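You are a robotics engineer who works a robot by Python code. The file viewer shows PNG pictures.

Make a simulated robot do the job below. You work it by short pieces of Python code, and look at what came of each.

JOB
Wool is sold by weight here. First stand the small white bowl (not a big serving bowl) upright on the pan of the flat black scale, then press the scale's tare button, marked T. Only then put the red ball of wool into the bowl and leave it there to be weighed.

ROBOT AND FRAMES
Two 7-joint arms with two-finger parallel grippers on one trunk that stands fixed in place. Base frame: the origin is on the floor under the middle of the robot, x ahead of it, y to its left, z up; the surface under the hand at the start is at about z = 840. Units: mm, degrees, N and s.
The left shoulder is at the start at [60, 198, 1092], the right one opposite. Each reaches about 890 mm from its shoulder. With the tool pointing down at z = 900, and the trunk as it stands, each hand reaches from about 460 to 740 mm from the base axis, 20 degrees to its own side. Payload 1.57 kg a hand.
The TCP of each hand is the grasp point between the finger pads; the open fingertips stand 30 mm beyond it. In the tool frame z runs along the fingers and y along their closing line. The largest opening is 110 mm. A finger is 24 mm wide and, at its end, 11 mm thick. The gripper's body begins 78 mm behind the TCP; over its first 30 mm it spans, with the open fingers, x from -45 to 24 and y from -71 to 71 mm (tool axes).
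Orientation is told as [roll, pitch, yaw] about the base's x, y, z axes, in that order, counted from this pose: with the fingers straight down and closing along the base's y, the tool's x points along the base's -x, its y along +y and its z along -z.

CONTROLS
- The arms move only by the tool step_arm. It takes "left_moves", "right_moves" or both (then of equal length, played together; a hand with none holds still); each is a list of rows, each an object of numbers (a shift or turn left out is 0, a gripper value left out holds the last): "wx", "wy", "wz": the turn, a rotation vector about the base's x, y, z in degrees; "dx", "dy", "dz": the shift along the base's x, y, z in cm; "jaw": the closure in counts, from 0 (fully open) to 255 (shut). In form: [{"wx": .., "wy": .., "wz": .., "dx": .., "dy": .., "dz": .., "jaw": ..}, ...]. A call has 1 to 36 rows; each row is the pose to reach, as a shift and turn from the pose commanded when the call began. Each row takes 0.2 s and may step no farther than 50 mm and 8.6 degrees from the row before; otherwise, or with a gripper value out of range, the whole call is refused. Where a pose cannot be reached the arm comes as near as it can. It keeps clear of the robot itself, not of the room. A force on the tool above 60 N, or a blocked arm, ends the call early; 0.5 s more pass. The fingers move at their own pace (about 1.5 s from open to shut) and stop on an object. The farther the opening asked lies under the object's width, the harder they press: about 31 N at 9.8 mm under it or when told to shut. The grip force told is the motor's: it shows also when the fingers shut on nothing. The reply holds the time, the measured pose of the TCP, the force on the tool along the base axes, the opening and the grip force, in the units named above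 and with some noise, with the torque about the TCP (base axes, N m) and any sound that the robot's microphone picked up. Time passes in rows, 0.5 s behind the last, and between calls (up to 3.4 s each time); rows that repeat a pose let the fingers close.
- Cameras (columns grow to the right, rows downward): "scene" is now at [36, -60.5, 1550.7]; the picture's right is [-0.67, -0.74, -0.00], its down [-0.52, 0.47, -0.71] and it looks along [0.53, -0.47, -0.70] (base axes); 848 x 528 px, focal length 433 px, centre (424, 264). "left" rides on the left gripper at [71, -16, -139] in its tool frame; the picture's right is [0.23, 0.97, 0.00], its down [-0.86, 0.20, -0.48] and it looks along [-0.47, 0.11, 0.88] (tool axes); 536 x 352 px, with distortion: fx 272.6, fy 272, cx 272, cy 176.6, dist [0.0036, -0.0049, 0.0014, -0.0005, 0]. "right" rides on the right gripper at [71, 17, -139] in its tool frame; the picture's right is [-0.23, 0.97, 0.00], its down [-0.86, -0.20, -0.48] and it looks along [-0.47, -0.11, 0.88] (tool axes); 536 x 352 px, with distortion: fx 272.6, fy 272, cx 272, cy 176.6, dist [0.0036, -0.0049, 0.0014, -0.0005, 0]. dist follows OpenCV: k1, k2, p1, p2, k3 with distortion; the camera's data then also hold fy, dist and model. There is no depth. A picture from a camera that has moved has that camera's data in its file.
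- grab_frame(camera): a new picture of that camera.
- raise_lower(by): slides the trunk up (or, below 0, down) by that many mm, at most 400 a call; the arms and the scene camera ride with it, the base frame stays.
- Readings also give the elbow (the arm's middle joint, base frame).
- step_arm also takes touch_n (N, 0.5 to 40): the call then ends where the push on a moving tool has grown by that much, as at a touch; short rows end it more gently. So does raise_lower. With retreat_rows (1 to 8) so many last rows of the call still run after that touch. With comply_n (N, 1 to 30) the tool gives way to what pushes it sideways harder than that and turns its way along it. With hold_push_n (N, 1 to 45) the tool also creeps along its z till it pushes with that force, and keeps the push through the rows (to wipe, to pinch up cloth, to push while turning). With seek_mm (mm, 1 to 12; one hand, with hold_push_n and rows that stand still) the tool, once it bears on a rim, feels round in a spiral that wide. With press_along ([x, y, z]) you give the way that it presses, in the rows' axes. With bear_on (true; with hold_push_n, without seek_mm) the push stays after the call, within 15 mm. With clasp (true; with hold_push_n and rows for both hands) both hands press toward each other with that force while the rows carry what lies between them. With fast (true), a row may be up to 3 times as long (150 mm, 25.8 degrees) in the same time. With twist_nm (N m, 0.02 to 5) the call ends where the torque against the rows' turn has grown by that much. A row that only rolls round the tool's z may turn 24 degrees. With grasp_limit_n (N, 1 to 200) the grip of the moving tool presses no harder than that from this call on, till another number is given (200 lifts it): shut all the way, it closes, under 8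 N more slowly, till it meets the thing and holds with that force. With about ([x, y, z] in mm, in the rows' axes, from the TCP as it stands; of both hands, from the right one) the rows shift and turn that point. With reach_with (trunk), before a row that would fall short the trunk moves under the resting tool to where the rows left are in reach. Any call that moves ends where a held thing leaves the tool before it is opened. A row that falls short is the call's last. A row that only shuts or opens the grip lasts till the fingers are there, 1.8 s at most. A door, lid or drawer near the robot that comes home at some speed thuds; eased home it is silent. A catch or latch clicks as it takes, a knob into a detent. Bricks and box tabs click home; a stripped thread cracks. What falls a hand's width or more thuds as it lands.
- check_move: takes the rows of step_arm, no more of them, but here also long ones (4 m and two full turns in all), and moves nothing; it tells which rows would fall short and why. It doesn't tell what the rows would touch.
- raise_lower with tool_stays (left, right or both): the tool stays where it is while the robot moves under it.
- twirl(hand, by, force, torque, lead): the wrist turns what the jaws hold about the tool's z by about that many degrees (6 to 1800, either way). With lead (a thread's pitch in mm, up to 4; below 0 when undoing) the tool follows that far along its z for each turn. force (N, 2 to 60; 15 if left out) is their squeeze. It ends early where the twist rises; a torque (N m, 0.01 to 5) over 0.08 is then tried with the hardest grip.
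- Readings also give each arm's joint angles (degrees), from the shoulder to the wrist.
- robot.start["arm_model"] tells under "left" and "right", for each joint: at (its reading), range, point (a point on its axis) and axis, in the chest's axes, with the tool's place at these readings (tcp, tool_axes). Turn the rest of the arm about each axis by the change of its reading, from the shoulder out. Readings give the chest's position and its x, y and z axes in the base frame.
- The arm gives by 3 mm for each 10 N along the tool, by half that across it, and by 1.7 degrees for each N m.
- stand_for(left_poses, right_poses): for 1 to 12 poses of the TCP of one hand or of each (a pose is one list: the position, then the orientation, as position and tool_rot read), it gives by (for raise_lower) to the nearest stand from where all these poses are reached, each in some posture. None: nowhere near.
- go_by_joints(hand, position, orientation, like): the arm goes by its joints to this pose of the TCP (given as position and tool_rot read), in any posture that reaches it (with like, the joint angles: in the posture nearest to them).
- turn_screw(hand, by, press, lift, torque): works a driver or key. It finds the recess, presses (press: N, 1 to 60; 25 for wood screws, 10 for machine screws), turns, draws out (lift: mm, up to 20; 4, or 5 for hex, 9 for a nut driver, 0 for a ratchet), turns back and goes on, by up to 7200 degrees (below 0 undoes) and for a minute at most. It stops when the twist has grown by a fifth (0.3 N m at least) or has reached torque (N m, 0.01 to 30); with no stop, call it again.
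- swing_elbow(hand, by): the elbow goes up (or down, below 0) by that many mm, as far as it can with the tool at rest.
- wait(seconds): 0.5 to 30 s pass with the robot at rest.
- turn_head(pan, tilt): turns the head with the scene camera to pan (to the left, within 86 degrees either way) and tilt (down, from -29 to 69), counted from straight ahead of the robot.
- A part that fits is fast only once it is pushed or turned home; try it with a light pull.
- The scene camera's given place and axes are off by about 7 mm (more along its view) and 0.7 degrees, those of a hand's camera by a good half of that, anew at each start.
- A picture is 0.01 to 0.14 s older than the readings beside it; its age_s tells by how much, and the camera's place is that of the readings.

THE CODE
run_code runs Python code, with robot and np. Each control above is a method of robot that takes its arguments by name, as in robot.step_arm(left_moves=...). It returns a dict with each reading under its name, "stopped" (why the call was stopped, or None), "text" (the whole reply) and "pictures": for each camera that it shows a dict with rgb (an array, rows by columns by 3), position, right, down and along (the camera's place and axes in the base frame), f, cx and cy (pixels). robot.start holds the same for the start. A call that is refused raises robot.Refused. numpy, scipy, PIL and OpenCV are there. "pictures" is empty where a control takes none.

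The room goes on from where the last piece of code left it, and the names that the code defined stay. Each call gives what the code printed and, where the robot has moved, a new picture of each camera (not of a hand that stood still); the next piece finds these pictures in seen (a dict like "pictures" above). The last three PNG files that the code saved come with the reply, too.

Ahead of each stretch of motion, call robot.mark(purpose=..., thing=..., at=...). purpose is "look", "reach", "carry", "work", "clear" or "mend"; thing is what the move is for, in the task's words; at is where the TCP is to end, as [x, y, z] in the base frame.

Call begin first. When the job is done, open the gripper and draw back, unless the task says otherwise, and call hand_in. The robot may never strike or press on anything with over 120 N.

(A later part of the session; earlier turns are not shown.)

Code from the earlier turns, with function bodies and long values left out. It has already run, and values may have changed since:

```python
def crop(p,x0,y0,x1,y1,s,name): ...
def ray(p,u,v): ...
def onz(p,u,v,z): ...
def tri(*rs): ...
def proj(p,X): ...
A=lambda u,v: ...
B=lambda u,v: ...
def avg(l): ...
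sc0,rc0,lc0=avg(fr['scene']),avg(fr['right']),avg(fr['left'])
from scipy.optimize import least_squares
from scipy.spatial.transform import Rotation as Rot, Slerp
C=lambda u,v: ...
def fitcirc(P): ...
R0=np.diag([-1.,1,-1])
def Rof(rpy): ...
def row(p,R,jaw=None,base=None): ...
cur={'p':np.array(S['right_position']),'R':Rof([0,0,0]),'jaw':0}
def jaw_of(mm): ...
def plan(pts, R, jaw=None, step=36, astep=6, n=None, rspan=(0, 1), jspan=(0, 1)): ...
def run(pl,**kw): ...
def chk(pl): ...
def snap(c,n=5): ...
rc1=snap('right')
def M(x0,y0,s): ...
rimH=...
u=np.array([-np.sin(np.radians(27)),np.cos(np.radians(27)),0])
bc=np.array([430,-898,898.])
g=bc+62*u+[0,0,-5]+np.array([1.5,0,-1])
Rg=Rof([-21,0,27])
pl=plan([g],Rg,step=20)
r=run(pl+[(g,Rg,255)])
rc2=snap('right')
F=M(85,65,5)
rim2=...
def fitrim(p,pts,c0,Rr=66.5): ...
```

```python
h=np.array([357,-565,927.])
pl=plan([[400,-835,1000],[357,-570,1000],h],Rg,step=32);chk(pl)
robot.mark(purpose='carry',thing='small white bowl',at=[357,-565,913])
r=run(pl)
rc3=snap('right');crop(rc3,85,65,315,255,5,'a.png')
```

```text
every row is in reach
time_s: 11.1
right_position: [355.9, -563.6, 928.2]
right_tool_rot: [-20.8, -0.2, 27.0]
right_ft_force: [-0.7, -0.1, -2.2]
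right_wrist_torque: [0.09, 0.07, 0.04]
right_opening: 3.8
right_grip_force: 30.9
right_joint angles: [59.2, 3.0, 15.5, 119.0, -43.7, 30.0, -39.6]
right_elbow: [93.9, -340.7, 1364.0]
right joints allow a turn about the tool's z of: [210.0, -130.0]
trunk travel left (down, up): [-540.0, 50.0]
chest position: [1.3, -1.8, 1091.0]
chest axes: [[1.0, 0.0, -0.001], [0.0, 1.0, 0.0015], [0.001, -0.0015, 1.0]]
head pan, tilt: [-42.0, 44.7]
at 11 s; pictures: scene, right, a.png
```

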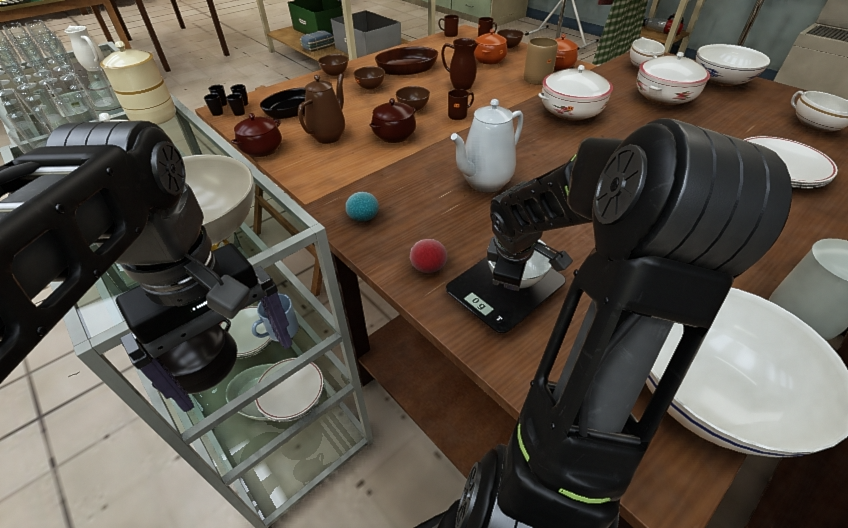

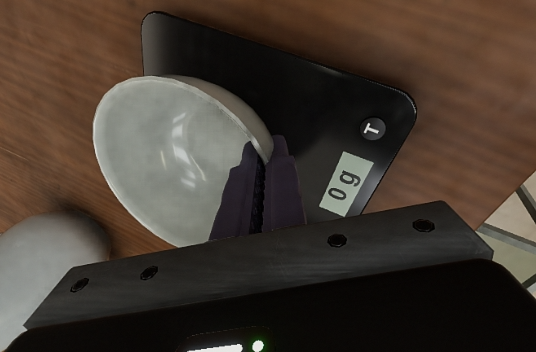

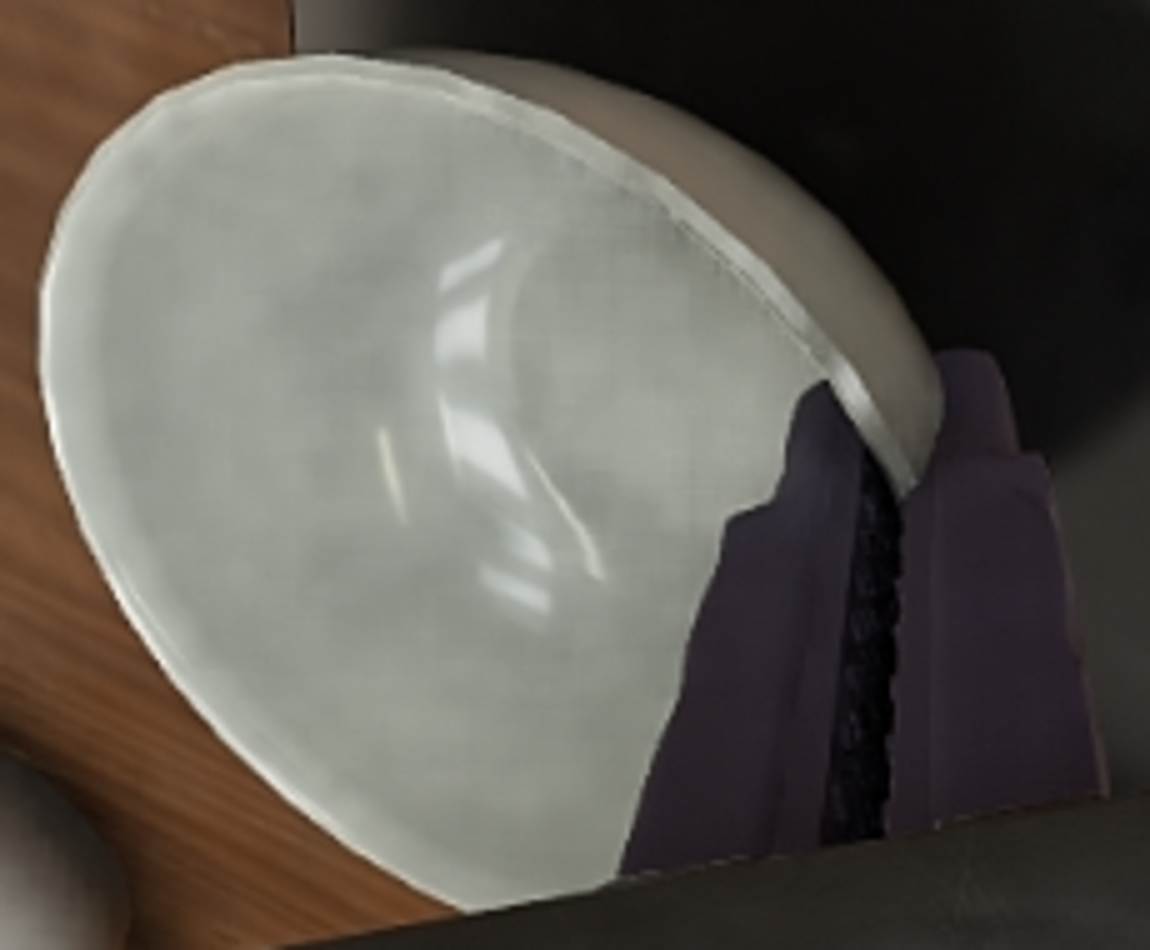

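```python
print('T',tri(ray(rc0,*B(855,292)),ray(rc3,372,128.5)),onz(rc3,372,128.5,861))
pl=[(h+[0,0,-d],Rg,None) for d in (4,8,11,13,15,17,19,21,23)]
r=run(pl,touch_n=2.5)
```

```text
T (array([ 344.5, -515.1,  845. ]), [np.float64(0.1437811915530687), np.float64(0.1437811915531551)]) [ 338.3 -517.   861. ]
time_s: 13.3
right_position: [355.0, -563.8, 910.3]
right_tool_rot: [-20.8, -0.2, 27.0]
right_ft_force: [0.6, -0.4, -1.5]
right_wrist_torque: [0.1, 0.03, -0.02]
right_opening: 3.8
right_grip_force: 30.9
right_joint angles: [58.8, 5.3, 14.6, 119.5, -47.9, 27.9, -35.6]
right_elbow: [104.2, -350.3, 1360.8]
right joints allow a turn about the tool's z of: [210.0, -140.0]
trunk travel left (down, up): [-540.0, 50.0]
chest position: [1.3, -1.8, 1091.0]
chest axes: [[1.0, 0.0, -0.001], [0.0, 1.0, 0.0015], [0.001, -0.0015, 1.0]]
head pan, tilt: [-42.0, 44.7]
stopped in row 9 (right hand): the force on the tool changed by as much as was asked; the commanded pose now lies on the row's line, as far along as the tool got
at 13 s; pictures: scene, right
```

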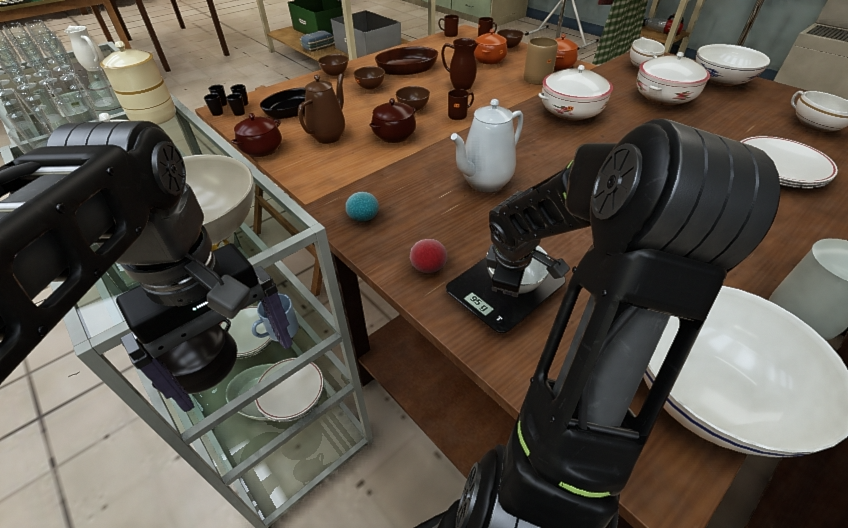

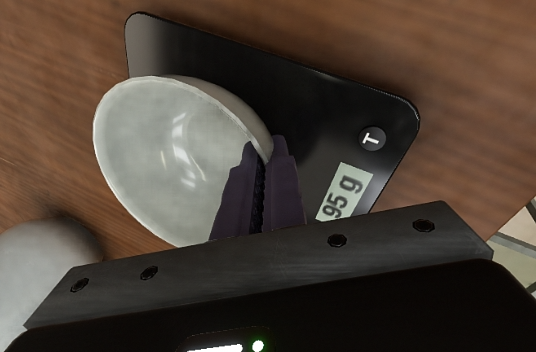

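```python
rc4=snap('right')
cur['p']=np.array([356.5,-564.8,909.5]);cur['R']=Rg
Rp=Rof([0,0,27])
top=np.array([339,-520,972.])
j=jaw_of(32)
pl=[(cur['p'].copy(),Rg,j)]+plan([[346,-545,970],top],Rp,step=22,rspan=(0.3,1))
chk(pl)
robot.mark(purpose='clear',thing='small white bowl',at=top.tolist())
r=run(pl)
rc5=snap('right');crop(rc5,0,0,536,352,2,'a.png')
```

```text
every row is in reach
time_s: 16.7
right_position: [337.3, -517.5, 973.5]
right_tool_rot: [0.1, -0.2, 27.0]
right_ft_force: [-0.2, -0.4, -0.6]
right_wrist_torque: [0.01, -0.01, -0.05]
right_opening: 31.5
right_grip_force: 0.0
right_joint angles: [58.1, 2.7, 15.7, 107.2, -18.2, 57.6, -61.4]
right_elbow: [93.2, -338.2, 1365.9]
right joints allow a turn about the tool's z of: [230.0, -110.0]
trunk travel left (down, up): [-540.0, 50.0]
chest position: [1.2, -0.5, 1092.1]
chest axes: [[1.0, 0.0, -0.001], [0.0, 1.0, 0.0014], [0.001, -0.0014, 1.0]]
head pan, tilt: [-42.0, 44.7]
at 17 s; pictures: scene, right, a.png
```

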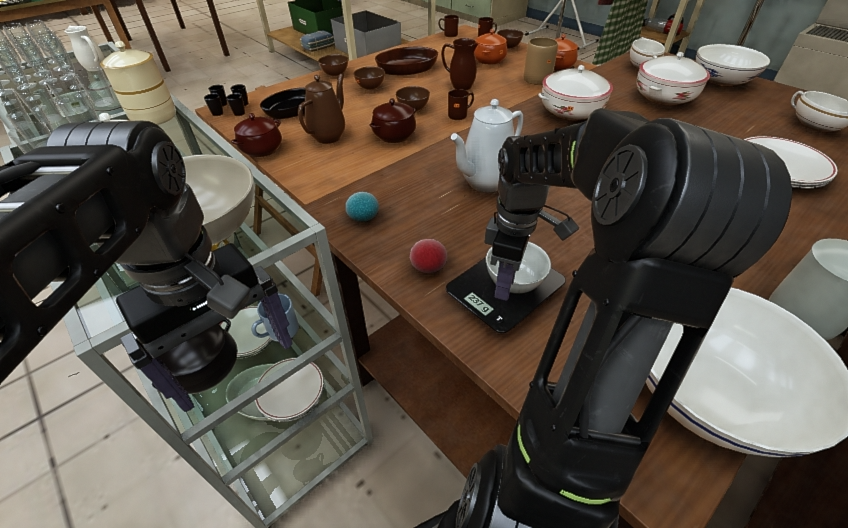

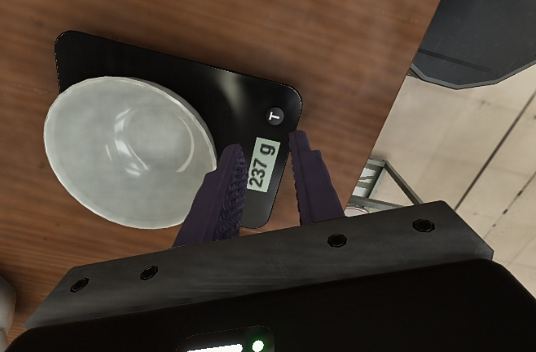

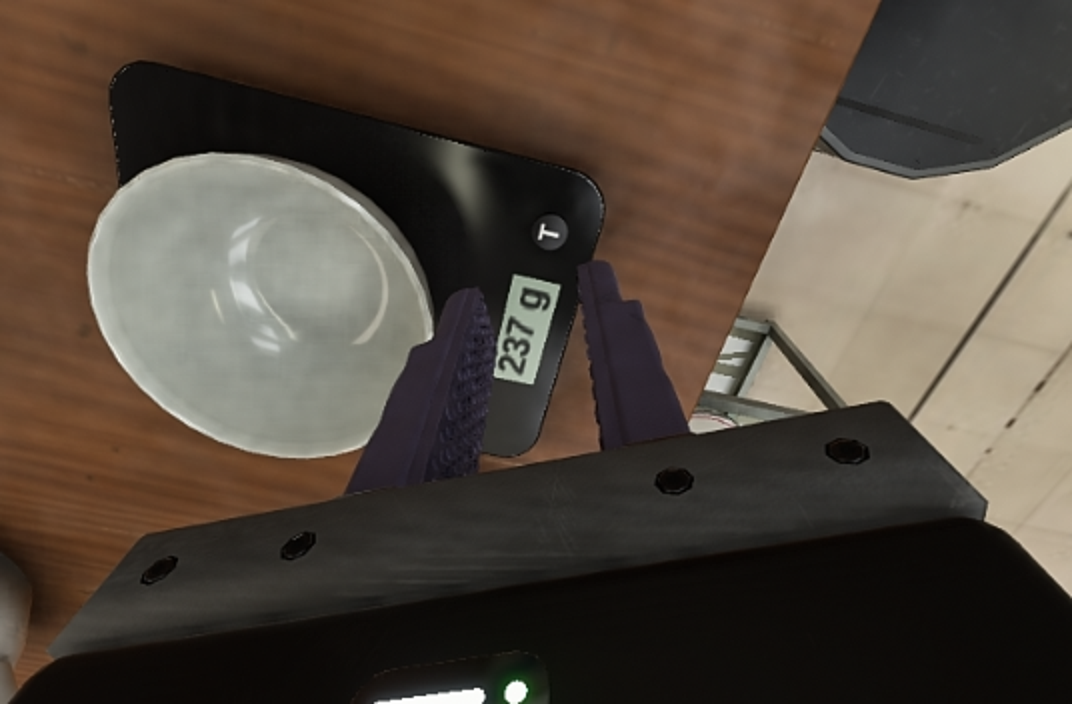

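```python
G=M(0,0,2)
obs=[(rc0,B(855,292)),(rc3,(372,128.5)),(rc4,(371.5,138)),(rc5,G(549,232))]
for du,dv in [(0,0),(2,-.8),(4,-1.5)]:
    X,e=tri(*[ray(p,a[0]+du,a[1]+dv) for p,a in obs]);print(X,np.array(e),[onz(p,a[0]+du,a[1]+dv,859) for p,a in obs])
rim5=[G(*a) for a in [(88,270),(100,210),(150,167),(215,152),(290,165),(360,205),(410,260),(432,320),(350,449),(290,458),(220,440),(150,392),(105,330)]]
print(fitrim(rc5,rim5,[385,-620,916]))
print([onz(rc5,*G(*a),857) for a in [(105,55),(615,178),(530,462)]])
```

```text
[ 336.4 -516.7  859.7] [0.5 2.3 0.9 0.9] [array([ 336.2, -516.6,  859. ]), array([ 339.1, -516.8,  859. ]), array([ 335.7, -516.4,  859. ]), array([ 335.6, -516.6,  859. ])]
[ 334.9 -515.1  860.8] [1.6 2.4 1.  1. ] [array([ 335.5, -513.4,  859. ]), array([ 338. , -515.8,  859. ]), array([ 334.7, -515.5,  859. ]), array([ 334.4, -515. ,  859. ])]
[ 333.4 -513.6  862.4] [3.  2.8 1.6 0.9] [array([ 335. , -510.2,  859. ]), array([ 337. , -514.8,  859. ]), array([ 333.8, -514.6,  859. ]), array([ 333.3, -513.3,  859. ])]
(array([ 384.2, -621. ,  915.1,    1. ,    0.5]), np.float64(0.5060042202113035))
[array([ 307.7, -710.6,  857. ]), array([ 304.9, -493.5,  857. ]), array([ 474.1, -493.5,  857. ])]
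at 17 s; pictures: none, as the robot has not moved
```

```python
hv=np.array([336.5,-517,901.])
robot.mark(purpose='reach',thing='tare button T',at=hv.tolist())
r=run(plan([hv],Rp,255,step=20,jspan=(0,0.4)))
robot.mark(purpose='work',thing='tare button T',at=[335,-515,886])
pl=[(hv+[0,0,-d],Rp,None) for d in (4,8,10,12,14,16,18,20,22,24)]
pl+=[(hv+[0,0,-24+d],Rp,None) for d in (8,22)]
r=run(pl,touch_n=5,retreat_rows=2)
```

```text
time_s: 18.1
right_position: [335.9, -515.9, 901.3]
right_tool_rot: [0.4, -0.1, 26.9]
right_ft_force: [-0.4, 0.4, -0.8]
right_wrist_torque: [-0.02, 0.01, 0.0]
right_opening: 0.2
right_grip_force: 21.4
right_joint angles: [58.0, 9.4, 13.7, 111.2, -22.1, 47.6, -58.4]
right_elbow: [112.2, -366.3, 1350.3]
right joints allow a turn about the tool's z of: [230.0, -120.0]
trunk travel left (down, up): [-540.0, 50.0]
chest position: [1.3, -0.5, 1092.1]
chest axes: [[1.0, 0.0, -0.001], [0.0, 1.0, 0.0014], [0.001, -0.0014, 1.0]]
head pan, tilt: [-42.0, 44.7]
time_s: 20.7
right_position: [335.3, -516.1, 910.3]
right_tool_rot: [0.3, -0.1, 26.9]
right_ft_force: [0.6, -0.4, -0.5]
right_wrist_torque: [0.02, 0.02, 0.03]
right_opening: 0.2
right_grip_force: 21.1
right_joint angles: [57.7, 8.4, 13.5, 111.0, -21.5, 48.6, -58.9]
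right_elbow: [108.1, -359.0, 1352.2]
right joints allow a turn about the tool's z of: [230.0, -110.0]
a touch in row 7; it went on from row 11
trunk travel left (down, up): [-540.0, 50.0]
chest position: [1.3, -0.4, 1092.1]
chest axes: [[1.0, 0.0, -0.001], [0.0, 1.0, 0.0013], [0.001, -0.0013, 1.0]]
head pan, tilt: [-42.0, 44.7]
heard: click
at 21 s; pictures: scene, right
```

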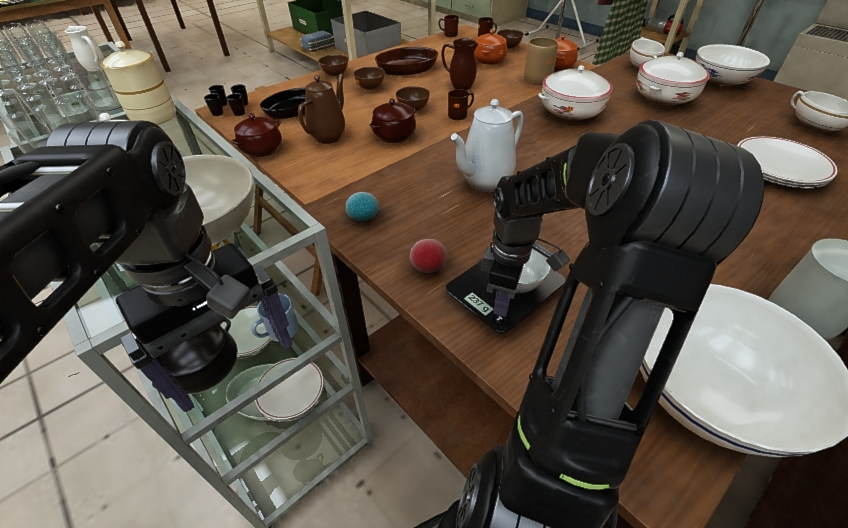

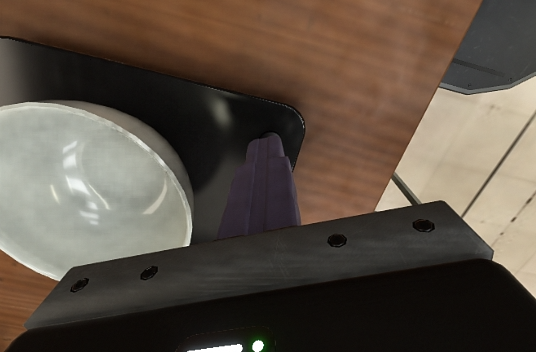

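```python
print(r['stopped'],cur)
q=robot.grab_frame(camera='scene');print(q.get('time_s'),q['text'][:200])
crop(q['pictures']['scene'],400,220,580,345,6,'a.png')
```

```text
None {'p': array([ 336.5, -517. ,  899. ]), 'R': Rotation.from_matrix(array([[ 0.9, -0.5,  0. ],
                            [ 0.5,  0.9,  0. ],
                            [ 0. ,  0. ,  1. ]])), 'jaw': 255.0}
None taken
at 21 s; pictures: a.png
```

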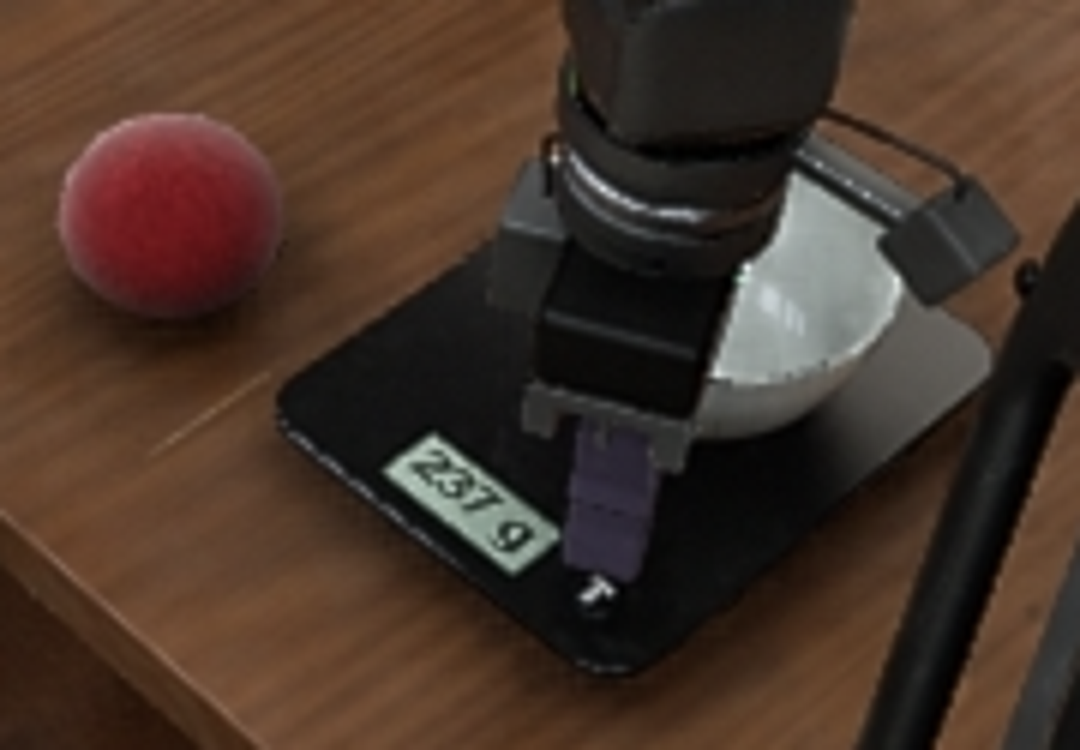

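```python
cur['p']=np.array([336.5,-517,910.])
r=robot.wait(seconds=1.0);print(r['text'])
q=robot.grab_frame(camera='scene')
crop(q['pictures']['scene'],400,220,580,345,6,'a.png')
```

```text
time_s: 21.7
left_position: [385.1, -70.9, 1129.7]
left_tool_rot: [0.0, 0.0, 0.1]
left_ft_force: [-0.1, 0.0, -0.5]
left_mean force: [0.05, 0.01, 0.17]
left_wrist_torque: [0.0, -0.03, -0.01]
left_opening: 109.8
left_grip_force: 0.1
left_joint angles: [-74.5, 26.5, -36.1, 90.2, -0.1, 80.8, 39.6]
left_elbow: [120.3, 146.4, 1389.3]
right_position: [334.9, -516.2, 910.0]
right_tool_rot: [0.4, 0.0, 26.9]
right_ft_force: [0.9, 0.1, -0.3]
right_mean force: [0.04, 0.0, -0.09]
right_wrist_torque: [0.0, -0.02, 0.0]
right_opening: 0.2
right_grip_force: 21.1
right_joint angles: [57.7, 8.4, 13.5, 111.0, -21.5, 48.6, -58.9]
right_elbow: [108.1, -359.0, 1352.2]
trunk travel left (down, up): [-540.0, 50.0]
chest position: [1.3, -0.5, 1092.1]
chest axes: [[1.0, 0.0, -0.001], [0.0, 1.0, 0.0014], [0.001, -0.0014, 1.0]]
head pan, tilt: [-42.0, 44.7]
at 22 s; pictures: scene, a.png
```

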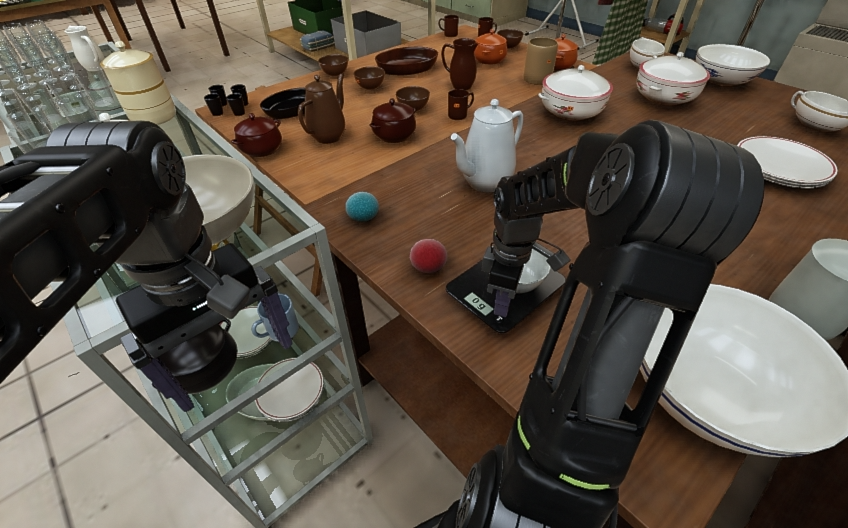

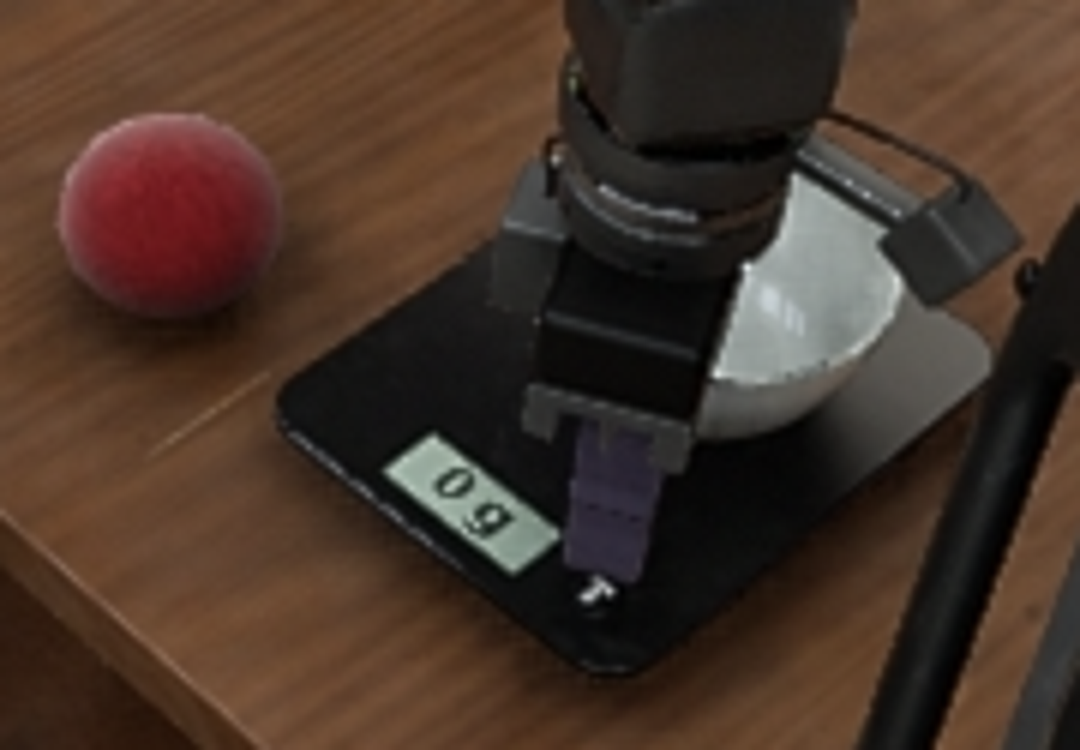

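```python
f0=onz(sc0,370,441,0);print('shelf foot',f0,[onz(sc0,322,228,z) for z in (900,950,1000,1050)])
hb=np.array([557,-524,968.])
pl=plan([[342,-512,1020],[520,-518,1010],hb],Rp,0,step=32,jspan=(0.2,0.75));chk(pl)
for a in pl:print(a[0],round(110*(1-a[2]/255)))
assert f0[1]>-400
robot.mark(purpose='reach',thing='red ball of wool',at=hb.tolist())
r=run(pl)
rc6=snap('right');crop(rc6,150,40,400,240,5,'a.png')
```

```text
shelf foot [ 656.4 -355.8    0. ] [array([ 772.5, -402.6,  900. ]), array([ 715.9, -376.3,  950. ]), array([ 659.3, -350. , 1000. ]), array([ 602.7, -323.7, 1050. ])]
every row is in reach
[ 338.  -516.5  922.7] 0
[ 343.1 -515.8  939.6] 0
[ 354.5 -515.3  958.4] 0
[ 373.8 -515.1  975.4] 17
[ 399.1 -515.4  987.8] 38
[ 427.8 -516.2  995. ] 60
[ 457.3 -517.2  997.5] 82
[ 485.5 -518.5  996. ] 102
[ 510.8 -519.9  991.4] 110
[ 531.8 -521.3  984.5] 110
[ 547.4 -522.8  976.3] 110
[ 557. -524.  968.] 110
time_s: 24.7
right_position: [556.3, -524.2, 968.2]
right_tool_rot: [0.2, 0.0, 26.9]
right_ft_force: [0.3, 0.8, -0.4]
right_wrist_torque: [-0.01, 0.01, 0.01]
right_opening: 110.0
right_grip_force: 0.2
right_joint angles: [36.4, 40.2, 16.3, 55.1, -29.2, 78.4, -47.5]
right_elbow: [248.1, -387.9, 1248.5]
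right joints allow a turn about the tool's z of: [230.0, -130.0]
trunk travel left (down, up): [-540.0, 50.0]
chest position: [1.2, -2.2, 1090.9]
chest axes: [[1.0, 0.0, -0.0015], [0.0, 1.0, 0.0014], [0.0015, -0.0014, 1.0]]
head pan, tilt: [-42.0, 44.7]
at 25 s; pictures: scene, right, a.png
```

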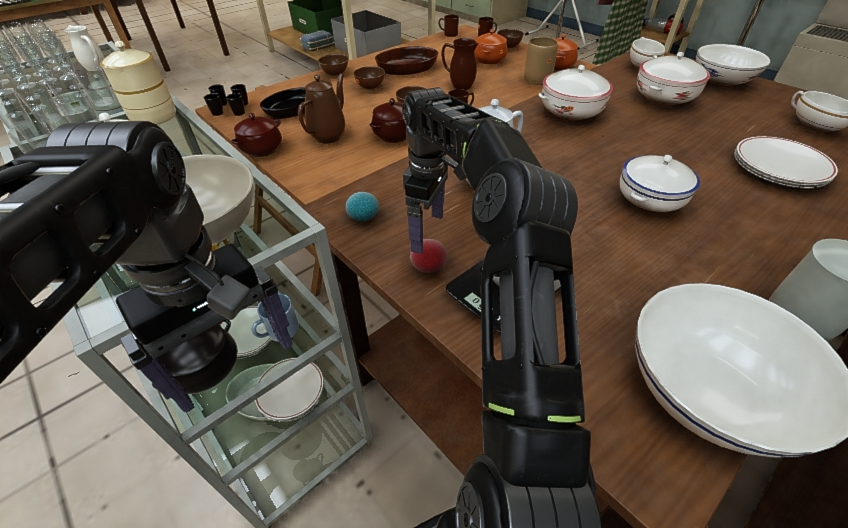

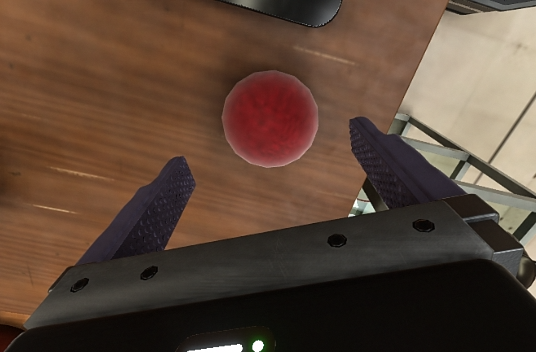

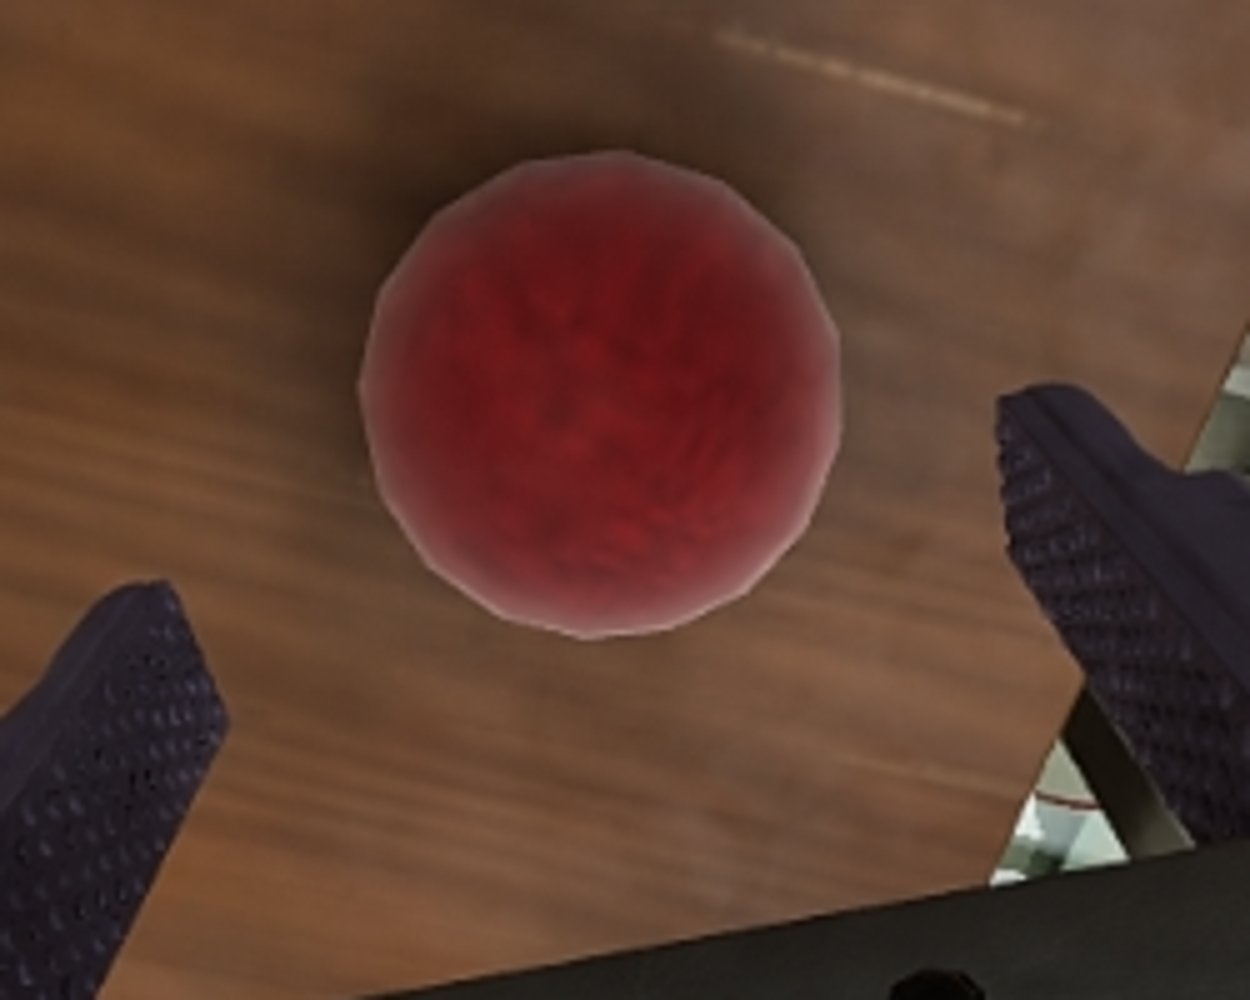

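```python
H=M(150,40,5)
ol=[H(*a) for a in [(359,385),(380,295),(435,215),(520,163),(622,150),(722,180),(795,248),(838,340),(841,430),(808,520),(748,592),(675,627),(590,639),(505,617),(430,568),(380,480)]]
for du,dv in[(0,0),(3,-1)]:
    ds=np.array([ray(rc6,a[0]+du,a[1]+dv)[1] for a in ol]);w=np.linalg.lstsq(ds,np.ones(len(ds)),rcond=None)[0];ca=1/np.linalg.norm(w);ax=w*ca;sa=np.sqrt(1-ca*ca)
    for z in (870,875,880):
        t=(z-rc6['position'][2])/ax[2];print(rc6['position']+ax*t,2*t*sa)
Rt=Rof(r['right_tool_rot']).as_matrix()@R0
for q in [(12,55,30),(-12,55,30),(12,-55,30),(-12,-55,30)]:
    uv=proj(rc6,np.array(r['right_position'])+Rt@np.array(q))[0];print(q,(uv-[150,40]+.5)*5-.5)
```

```text
[ 553.9 -524.6  870. ] 84.65760063170475
[ 552.5 -524.9  875. ] 82.87458461166042
[ 551.  -525.2  880. ] 81.0915685916161
[ 552.5 -522.2  870. ] 84.48745143889705
[ 551.  -522.6  875. ] 82.70801901600537
[ 549.6 -523.   880. ] 80.92858659311369
(12, 55, 30) [1001.2  394.2]
(-12, 55, 30) [1017.7  563.7]
(12, -55, 30) [184.2 573.2]
(-12, -55, 30) [246.3 722.2]
at 25 s; pictures: none, as the robot has not moved
```

```python
gb=np.array([552,-523.5,894.])
pl=plan([gb],Rp,step=20)+[(gb,Rp,255)];chk(pl)
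robot.mark(purpose='reach',thing='red ball of wool',at=gb.tolist())
r=run(pl,grasp_limit_n=12)
```

```text
every row is in reach
time_s: 28.5
right_position: [550.6, -522.4, 893.1]
right_tool_rot: [0.2, -0.1, 26.9]
right_ft_force: [-0.4, -0.3, 0.8]
right_wrist_torque: [0.08, 0.0, -0.02]
right_opening: 77.1
right_grip_force: 8.1
right_joint angles: [39.8, 43.4, 16.9, 61.8, -31.2, 68.9, -45.6]
right_elbow: [249.0, -401.0, 1229.9]
right joints allow a turn about the tool's z of: [240.0, -130.0]
trunk travel left (down, up): [-540.0, 50.0]
chest position: [1.1, -2.1, 1090.7]
chest axes: [[1.0, 0.0, -0.0015], [0.0, 1.0, 0.0014], [0.0015, -0.0014, 1.0]]
head pan, tilt: [-42.0, 44.7]
at 28 s; pictures: scene, right
```

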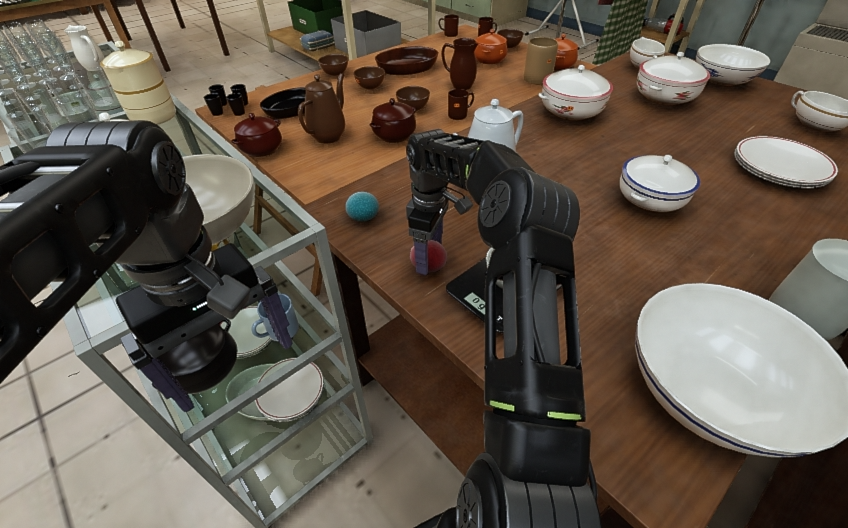

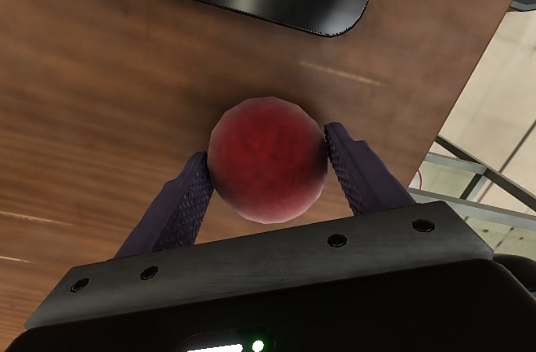

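```python
hb2=np.array([384.5,-620.5,956.])
pl=plan([[548,-525,1035],[388,-619,1050],hb2],Rp,step=32);chk(pl)
cl=[]
for a in pl:
    c=a[0]-[0,0,19];d=np.hypot(*(c[:2]-[383.5,-620]));cl.append(np.hypot(d-65,c[2]-916)-41)
print(np.array(cl));assert min(cl)>15
robot.mark(purpose='carry',thing='red ball of wool',at=[384,-620,922])
r=run(pl)
rc7=snap('right');crop(rc7,150,40,400,240,5,'a.png')
```

```text
every row is in reach
[90.  83.8 76.1 66.8 56.8 47.7 41.3 38.3 36.9 34.3 30.2 26.2]
time_s: 31.3
right_position: [383.7, -620.1, 957.4]
right_tool_rot: [0.1, 0.0, 27.1]
right_ft_force: [-0.2, 0.2, -0.3]
right_wrist_torque: [-0.03, 0.03, 0.0]
right_opening: 58.5
right_grip_force: 9.1
right_joint angles: [58.3, 21.8, 14.1, 79.5, -20.9, 66.0, -66.6]
right_elbow: [147.2, -404.6, 1307.5]
right joints allow a turn about the tool's z of: [250.0, -110.0]
trunk travel left (down, up): [-540.0, 50.0]
chest position: [0.6, -2.0, 1091.2]
chest axes: [[1.0, 0.0, -0.001], [0.0, 1.0, 0.0017], [0.001, -0.0017, 1.0]]
head pan, tilt: [-42.0, 44.7]
at 31 s; pictures: scene, right, a.png
```

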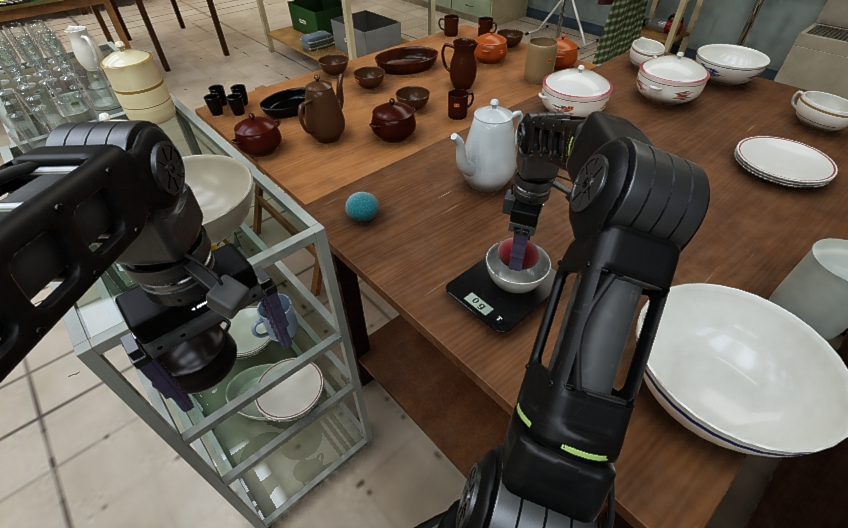

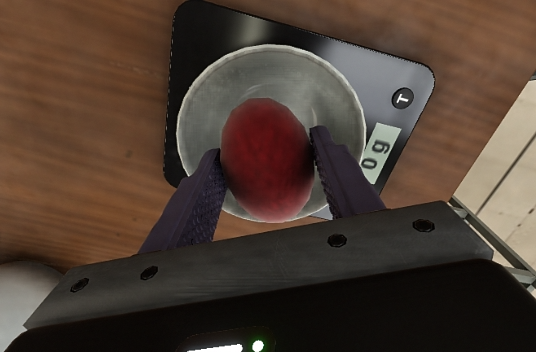

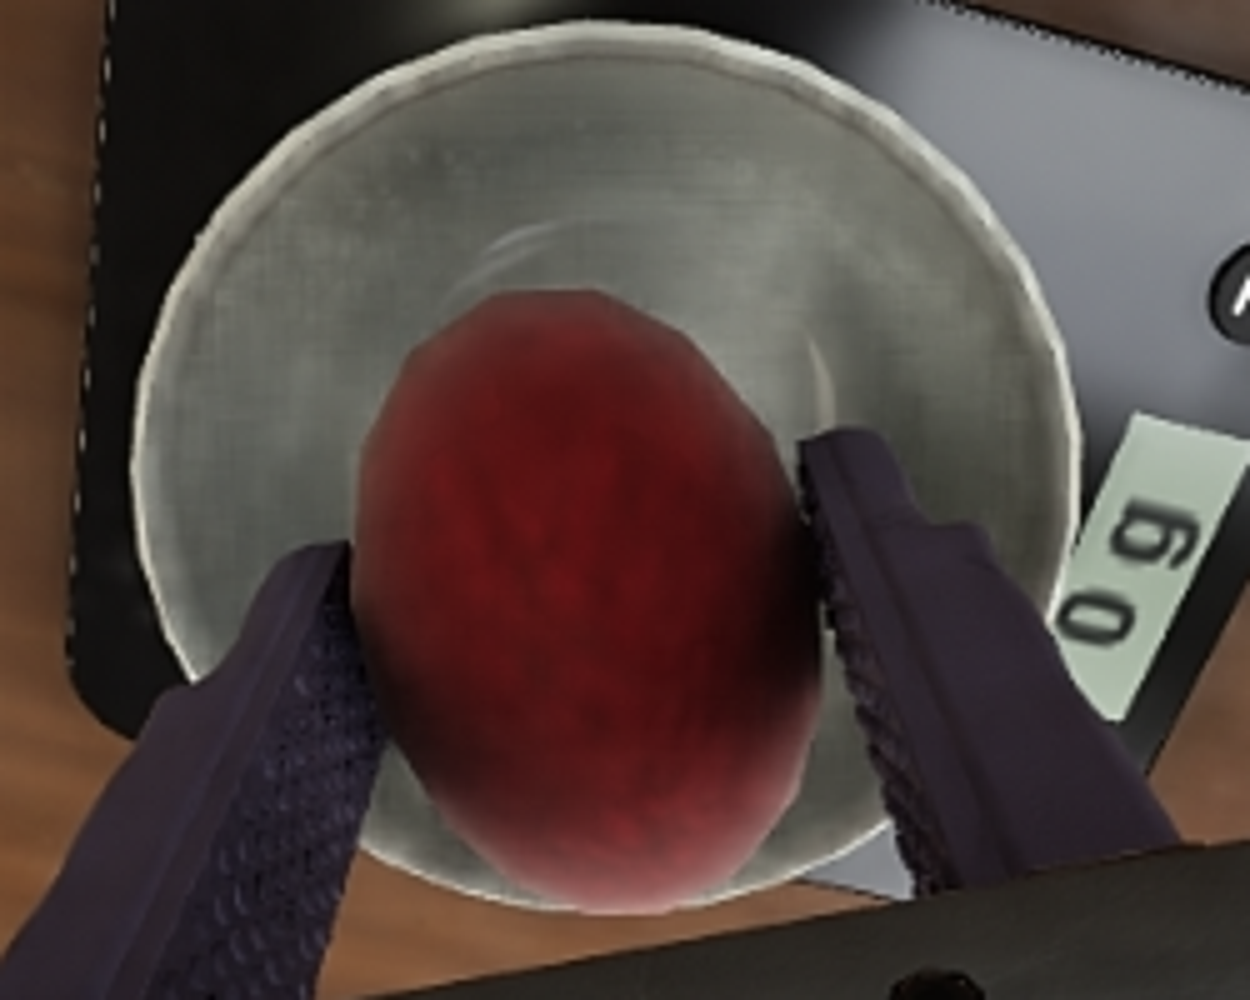

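```python
rim7=[H(*a) for a in [(132,470),(160,315),(240,185),(370,78),(480,36),(590,19),(700,30),(800,62),(900,125),(1000,225),(1062,340),(1082,450),(1068,575),(870,835),(760,890),(450,892),(370,855),(165,620)]]
c,e=fitcirc(np.array([onz(rc7,a[0]+2.3,a[1]-.7,916) for a in rim7]));print(c,e)
tg=np.array([c[0]+1,c[1]-.4,922.]);assert np.hypot(*(tg-hb2)[:2])<6
r=run(plan([tg],Rp,n=5))
```

```text
[ 385.3 -617.8   66.9] 0.35497357896423753
time_s: 32.9
right_position: [385.2, -618.1, 921.4]
right_tool_rot: [0.1, 0.0, 27.2]
right_ft_force: [-0.5, -0.2, -0.7]
right_wrist_torque: [-0.01, -0.03, 0.0]
right_opening: 55.1
right_grip_force: 9.2
right_joint angles: [60.1, 24.6, 15.8, 81.4, -23.1, 61.8, -64.9]
right_elbow: [147.9, -416.8, 1295.4]
right joints allow a turn about the tool's z of: [250.0, -120.0]
trunk travel left (down, up): [-540.0, 50.0]
chest position: [0.8, -2.1, 1091.6]
chest axes: [[1.0, 0.0, -0.0012], [0.0, 1.0, 0.0017], [0.0012, -0.0017, 1.0]]
head pan, tilt: [-42.0, 44.7]
at 33 s; pictures: scene, right
```

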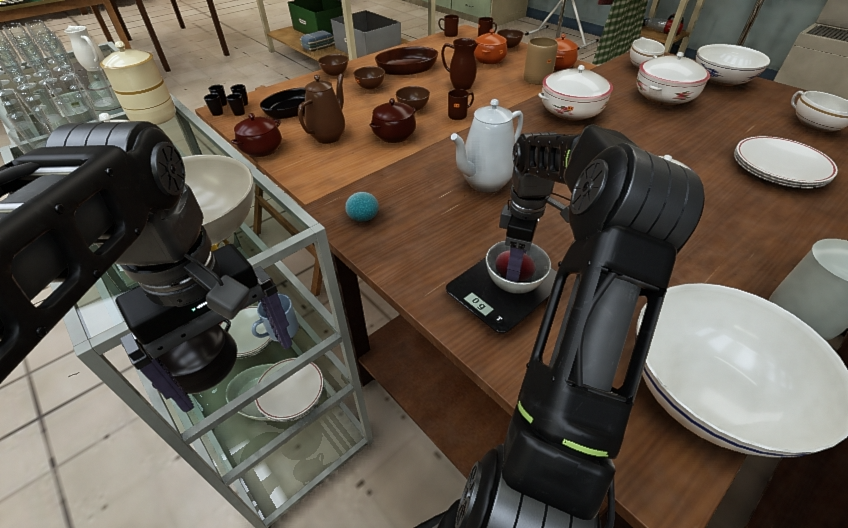

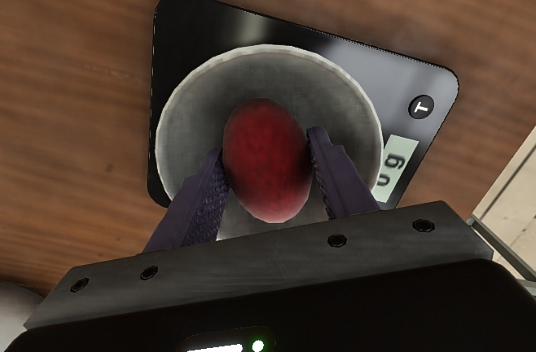

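```python
end=np.array([350,-600,1060.])
robot.mark(purpose='clear',thing='red ball of wool',at=end.tolist())
r=run([(tg,Rp,jaw_of(84))])
```

```text
time_s: 38.6
right_position: [385.2, -617.6, 921.3]
right_tool_rot: [0.2, 0.1, 27.1]
right_ft_force: [0.8, -0.4, -1.3]
right_mean force: [0.19, -0.34, -0.75]
right_wrist_torque: [0.02, 0.02, 0.03]
right_opening: 79.2
right_grip_force: 0.1
right_joint angles: [60.0, 24.6, 15.8, 81.3, -23.1, 62.0, -64.9]
right_elbow: [147.9, -416.8, 1295.4]
right joints allow a turn about the tool's z of: [250.0, -120.0]
trunk travel left (down, up): [-540.0, 50.0]
chest position: [0.8, -2.2, 1091.6]
chest axes: [[1.0, 0.0, -0.0012], [0.0, 1.0, 0.0018], [0.0012, -0.0018, 1.0]]
head pan, tilt: [-42.0, 44.7]
at 39 s; pictures: scene, right
```

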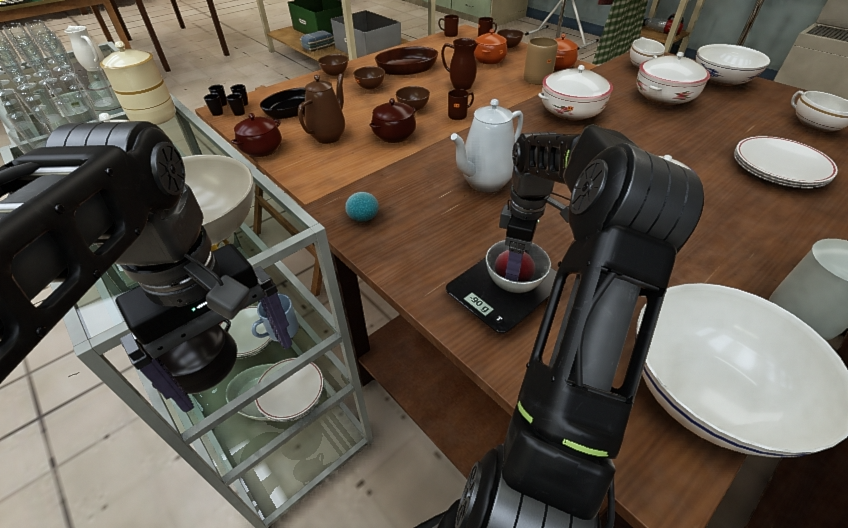

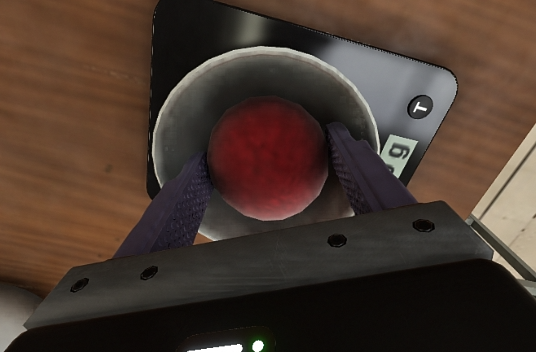

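```python
rc8=snap('right');sc8=snap('scene')
crop(rc8,140,35,400,250,5,'a.png');crop(sc8,440,210,580,340,8,'b.png')
```

```text
at 39 s; pictures: a.png, b.png
```

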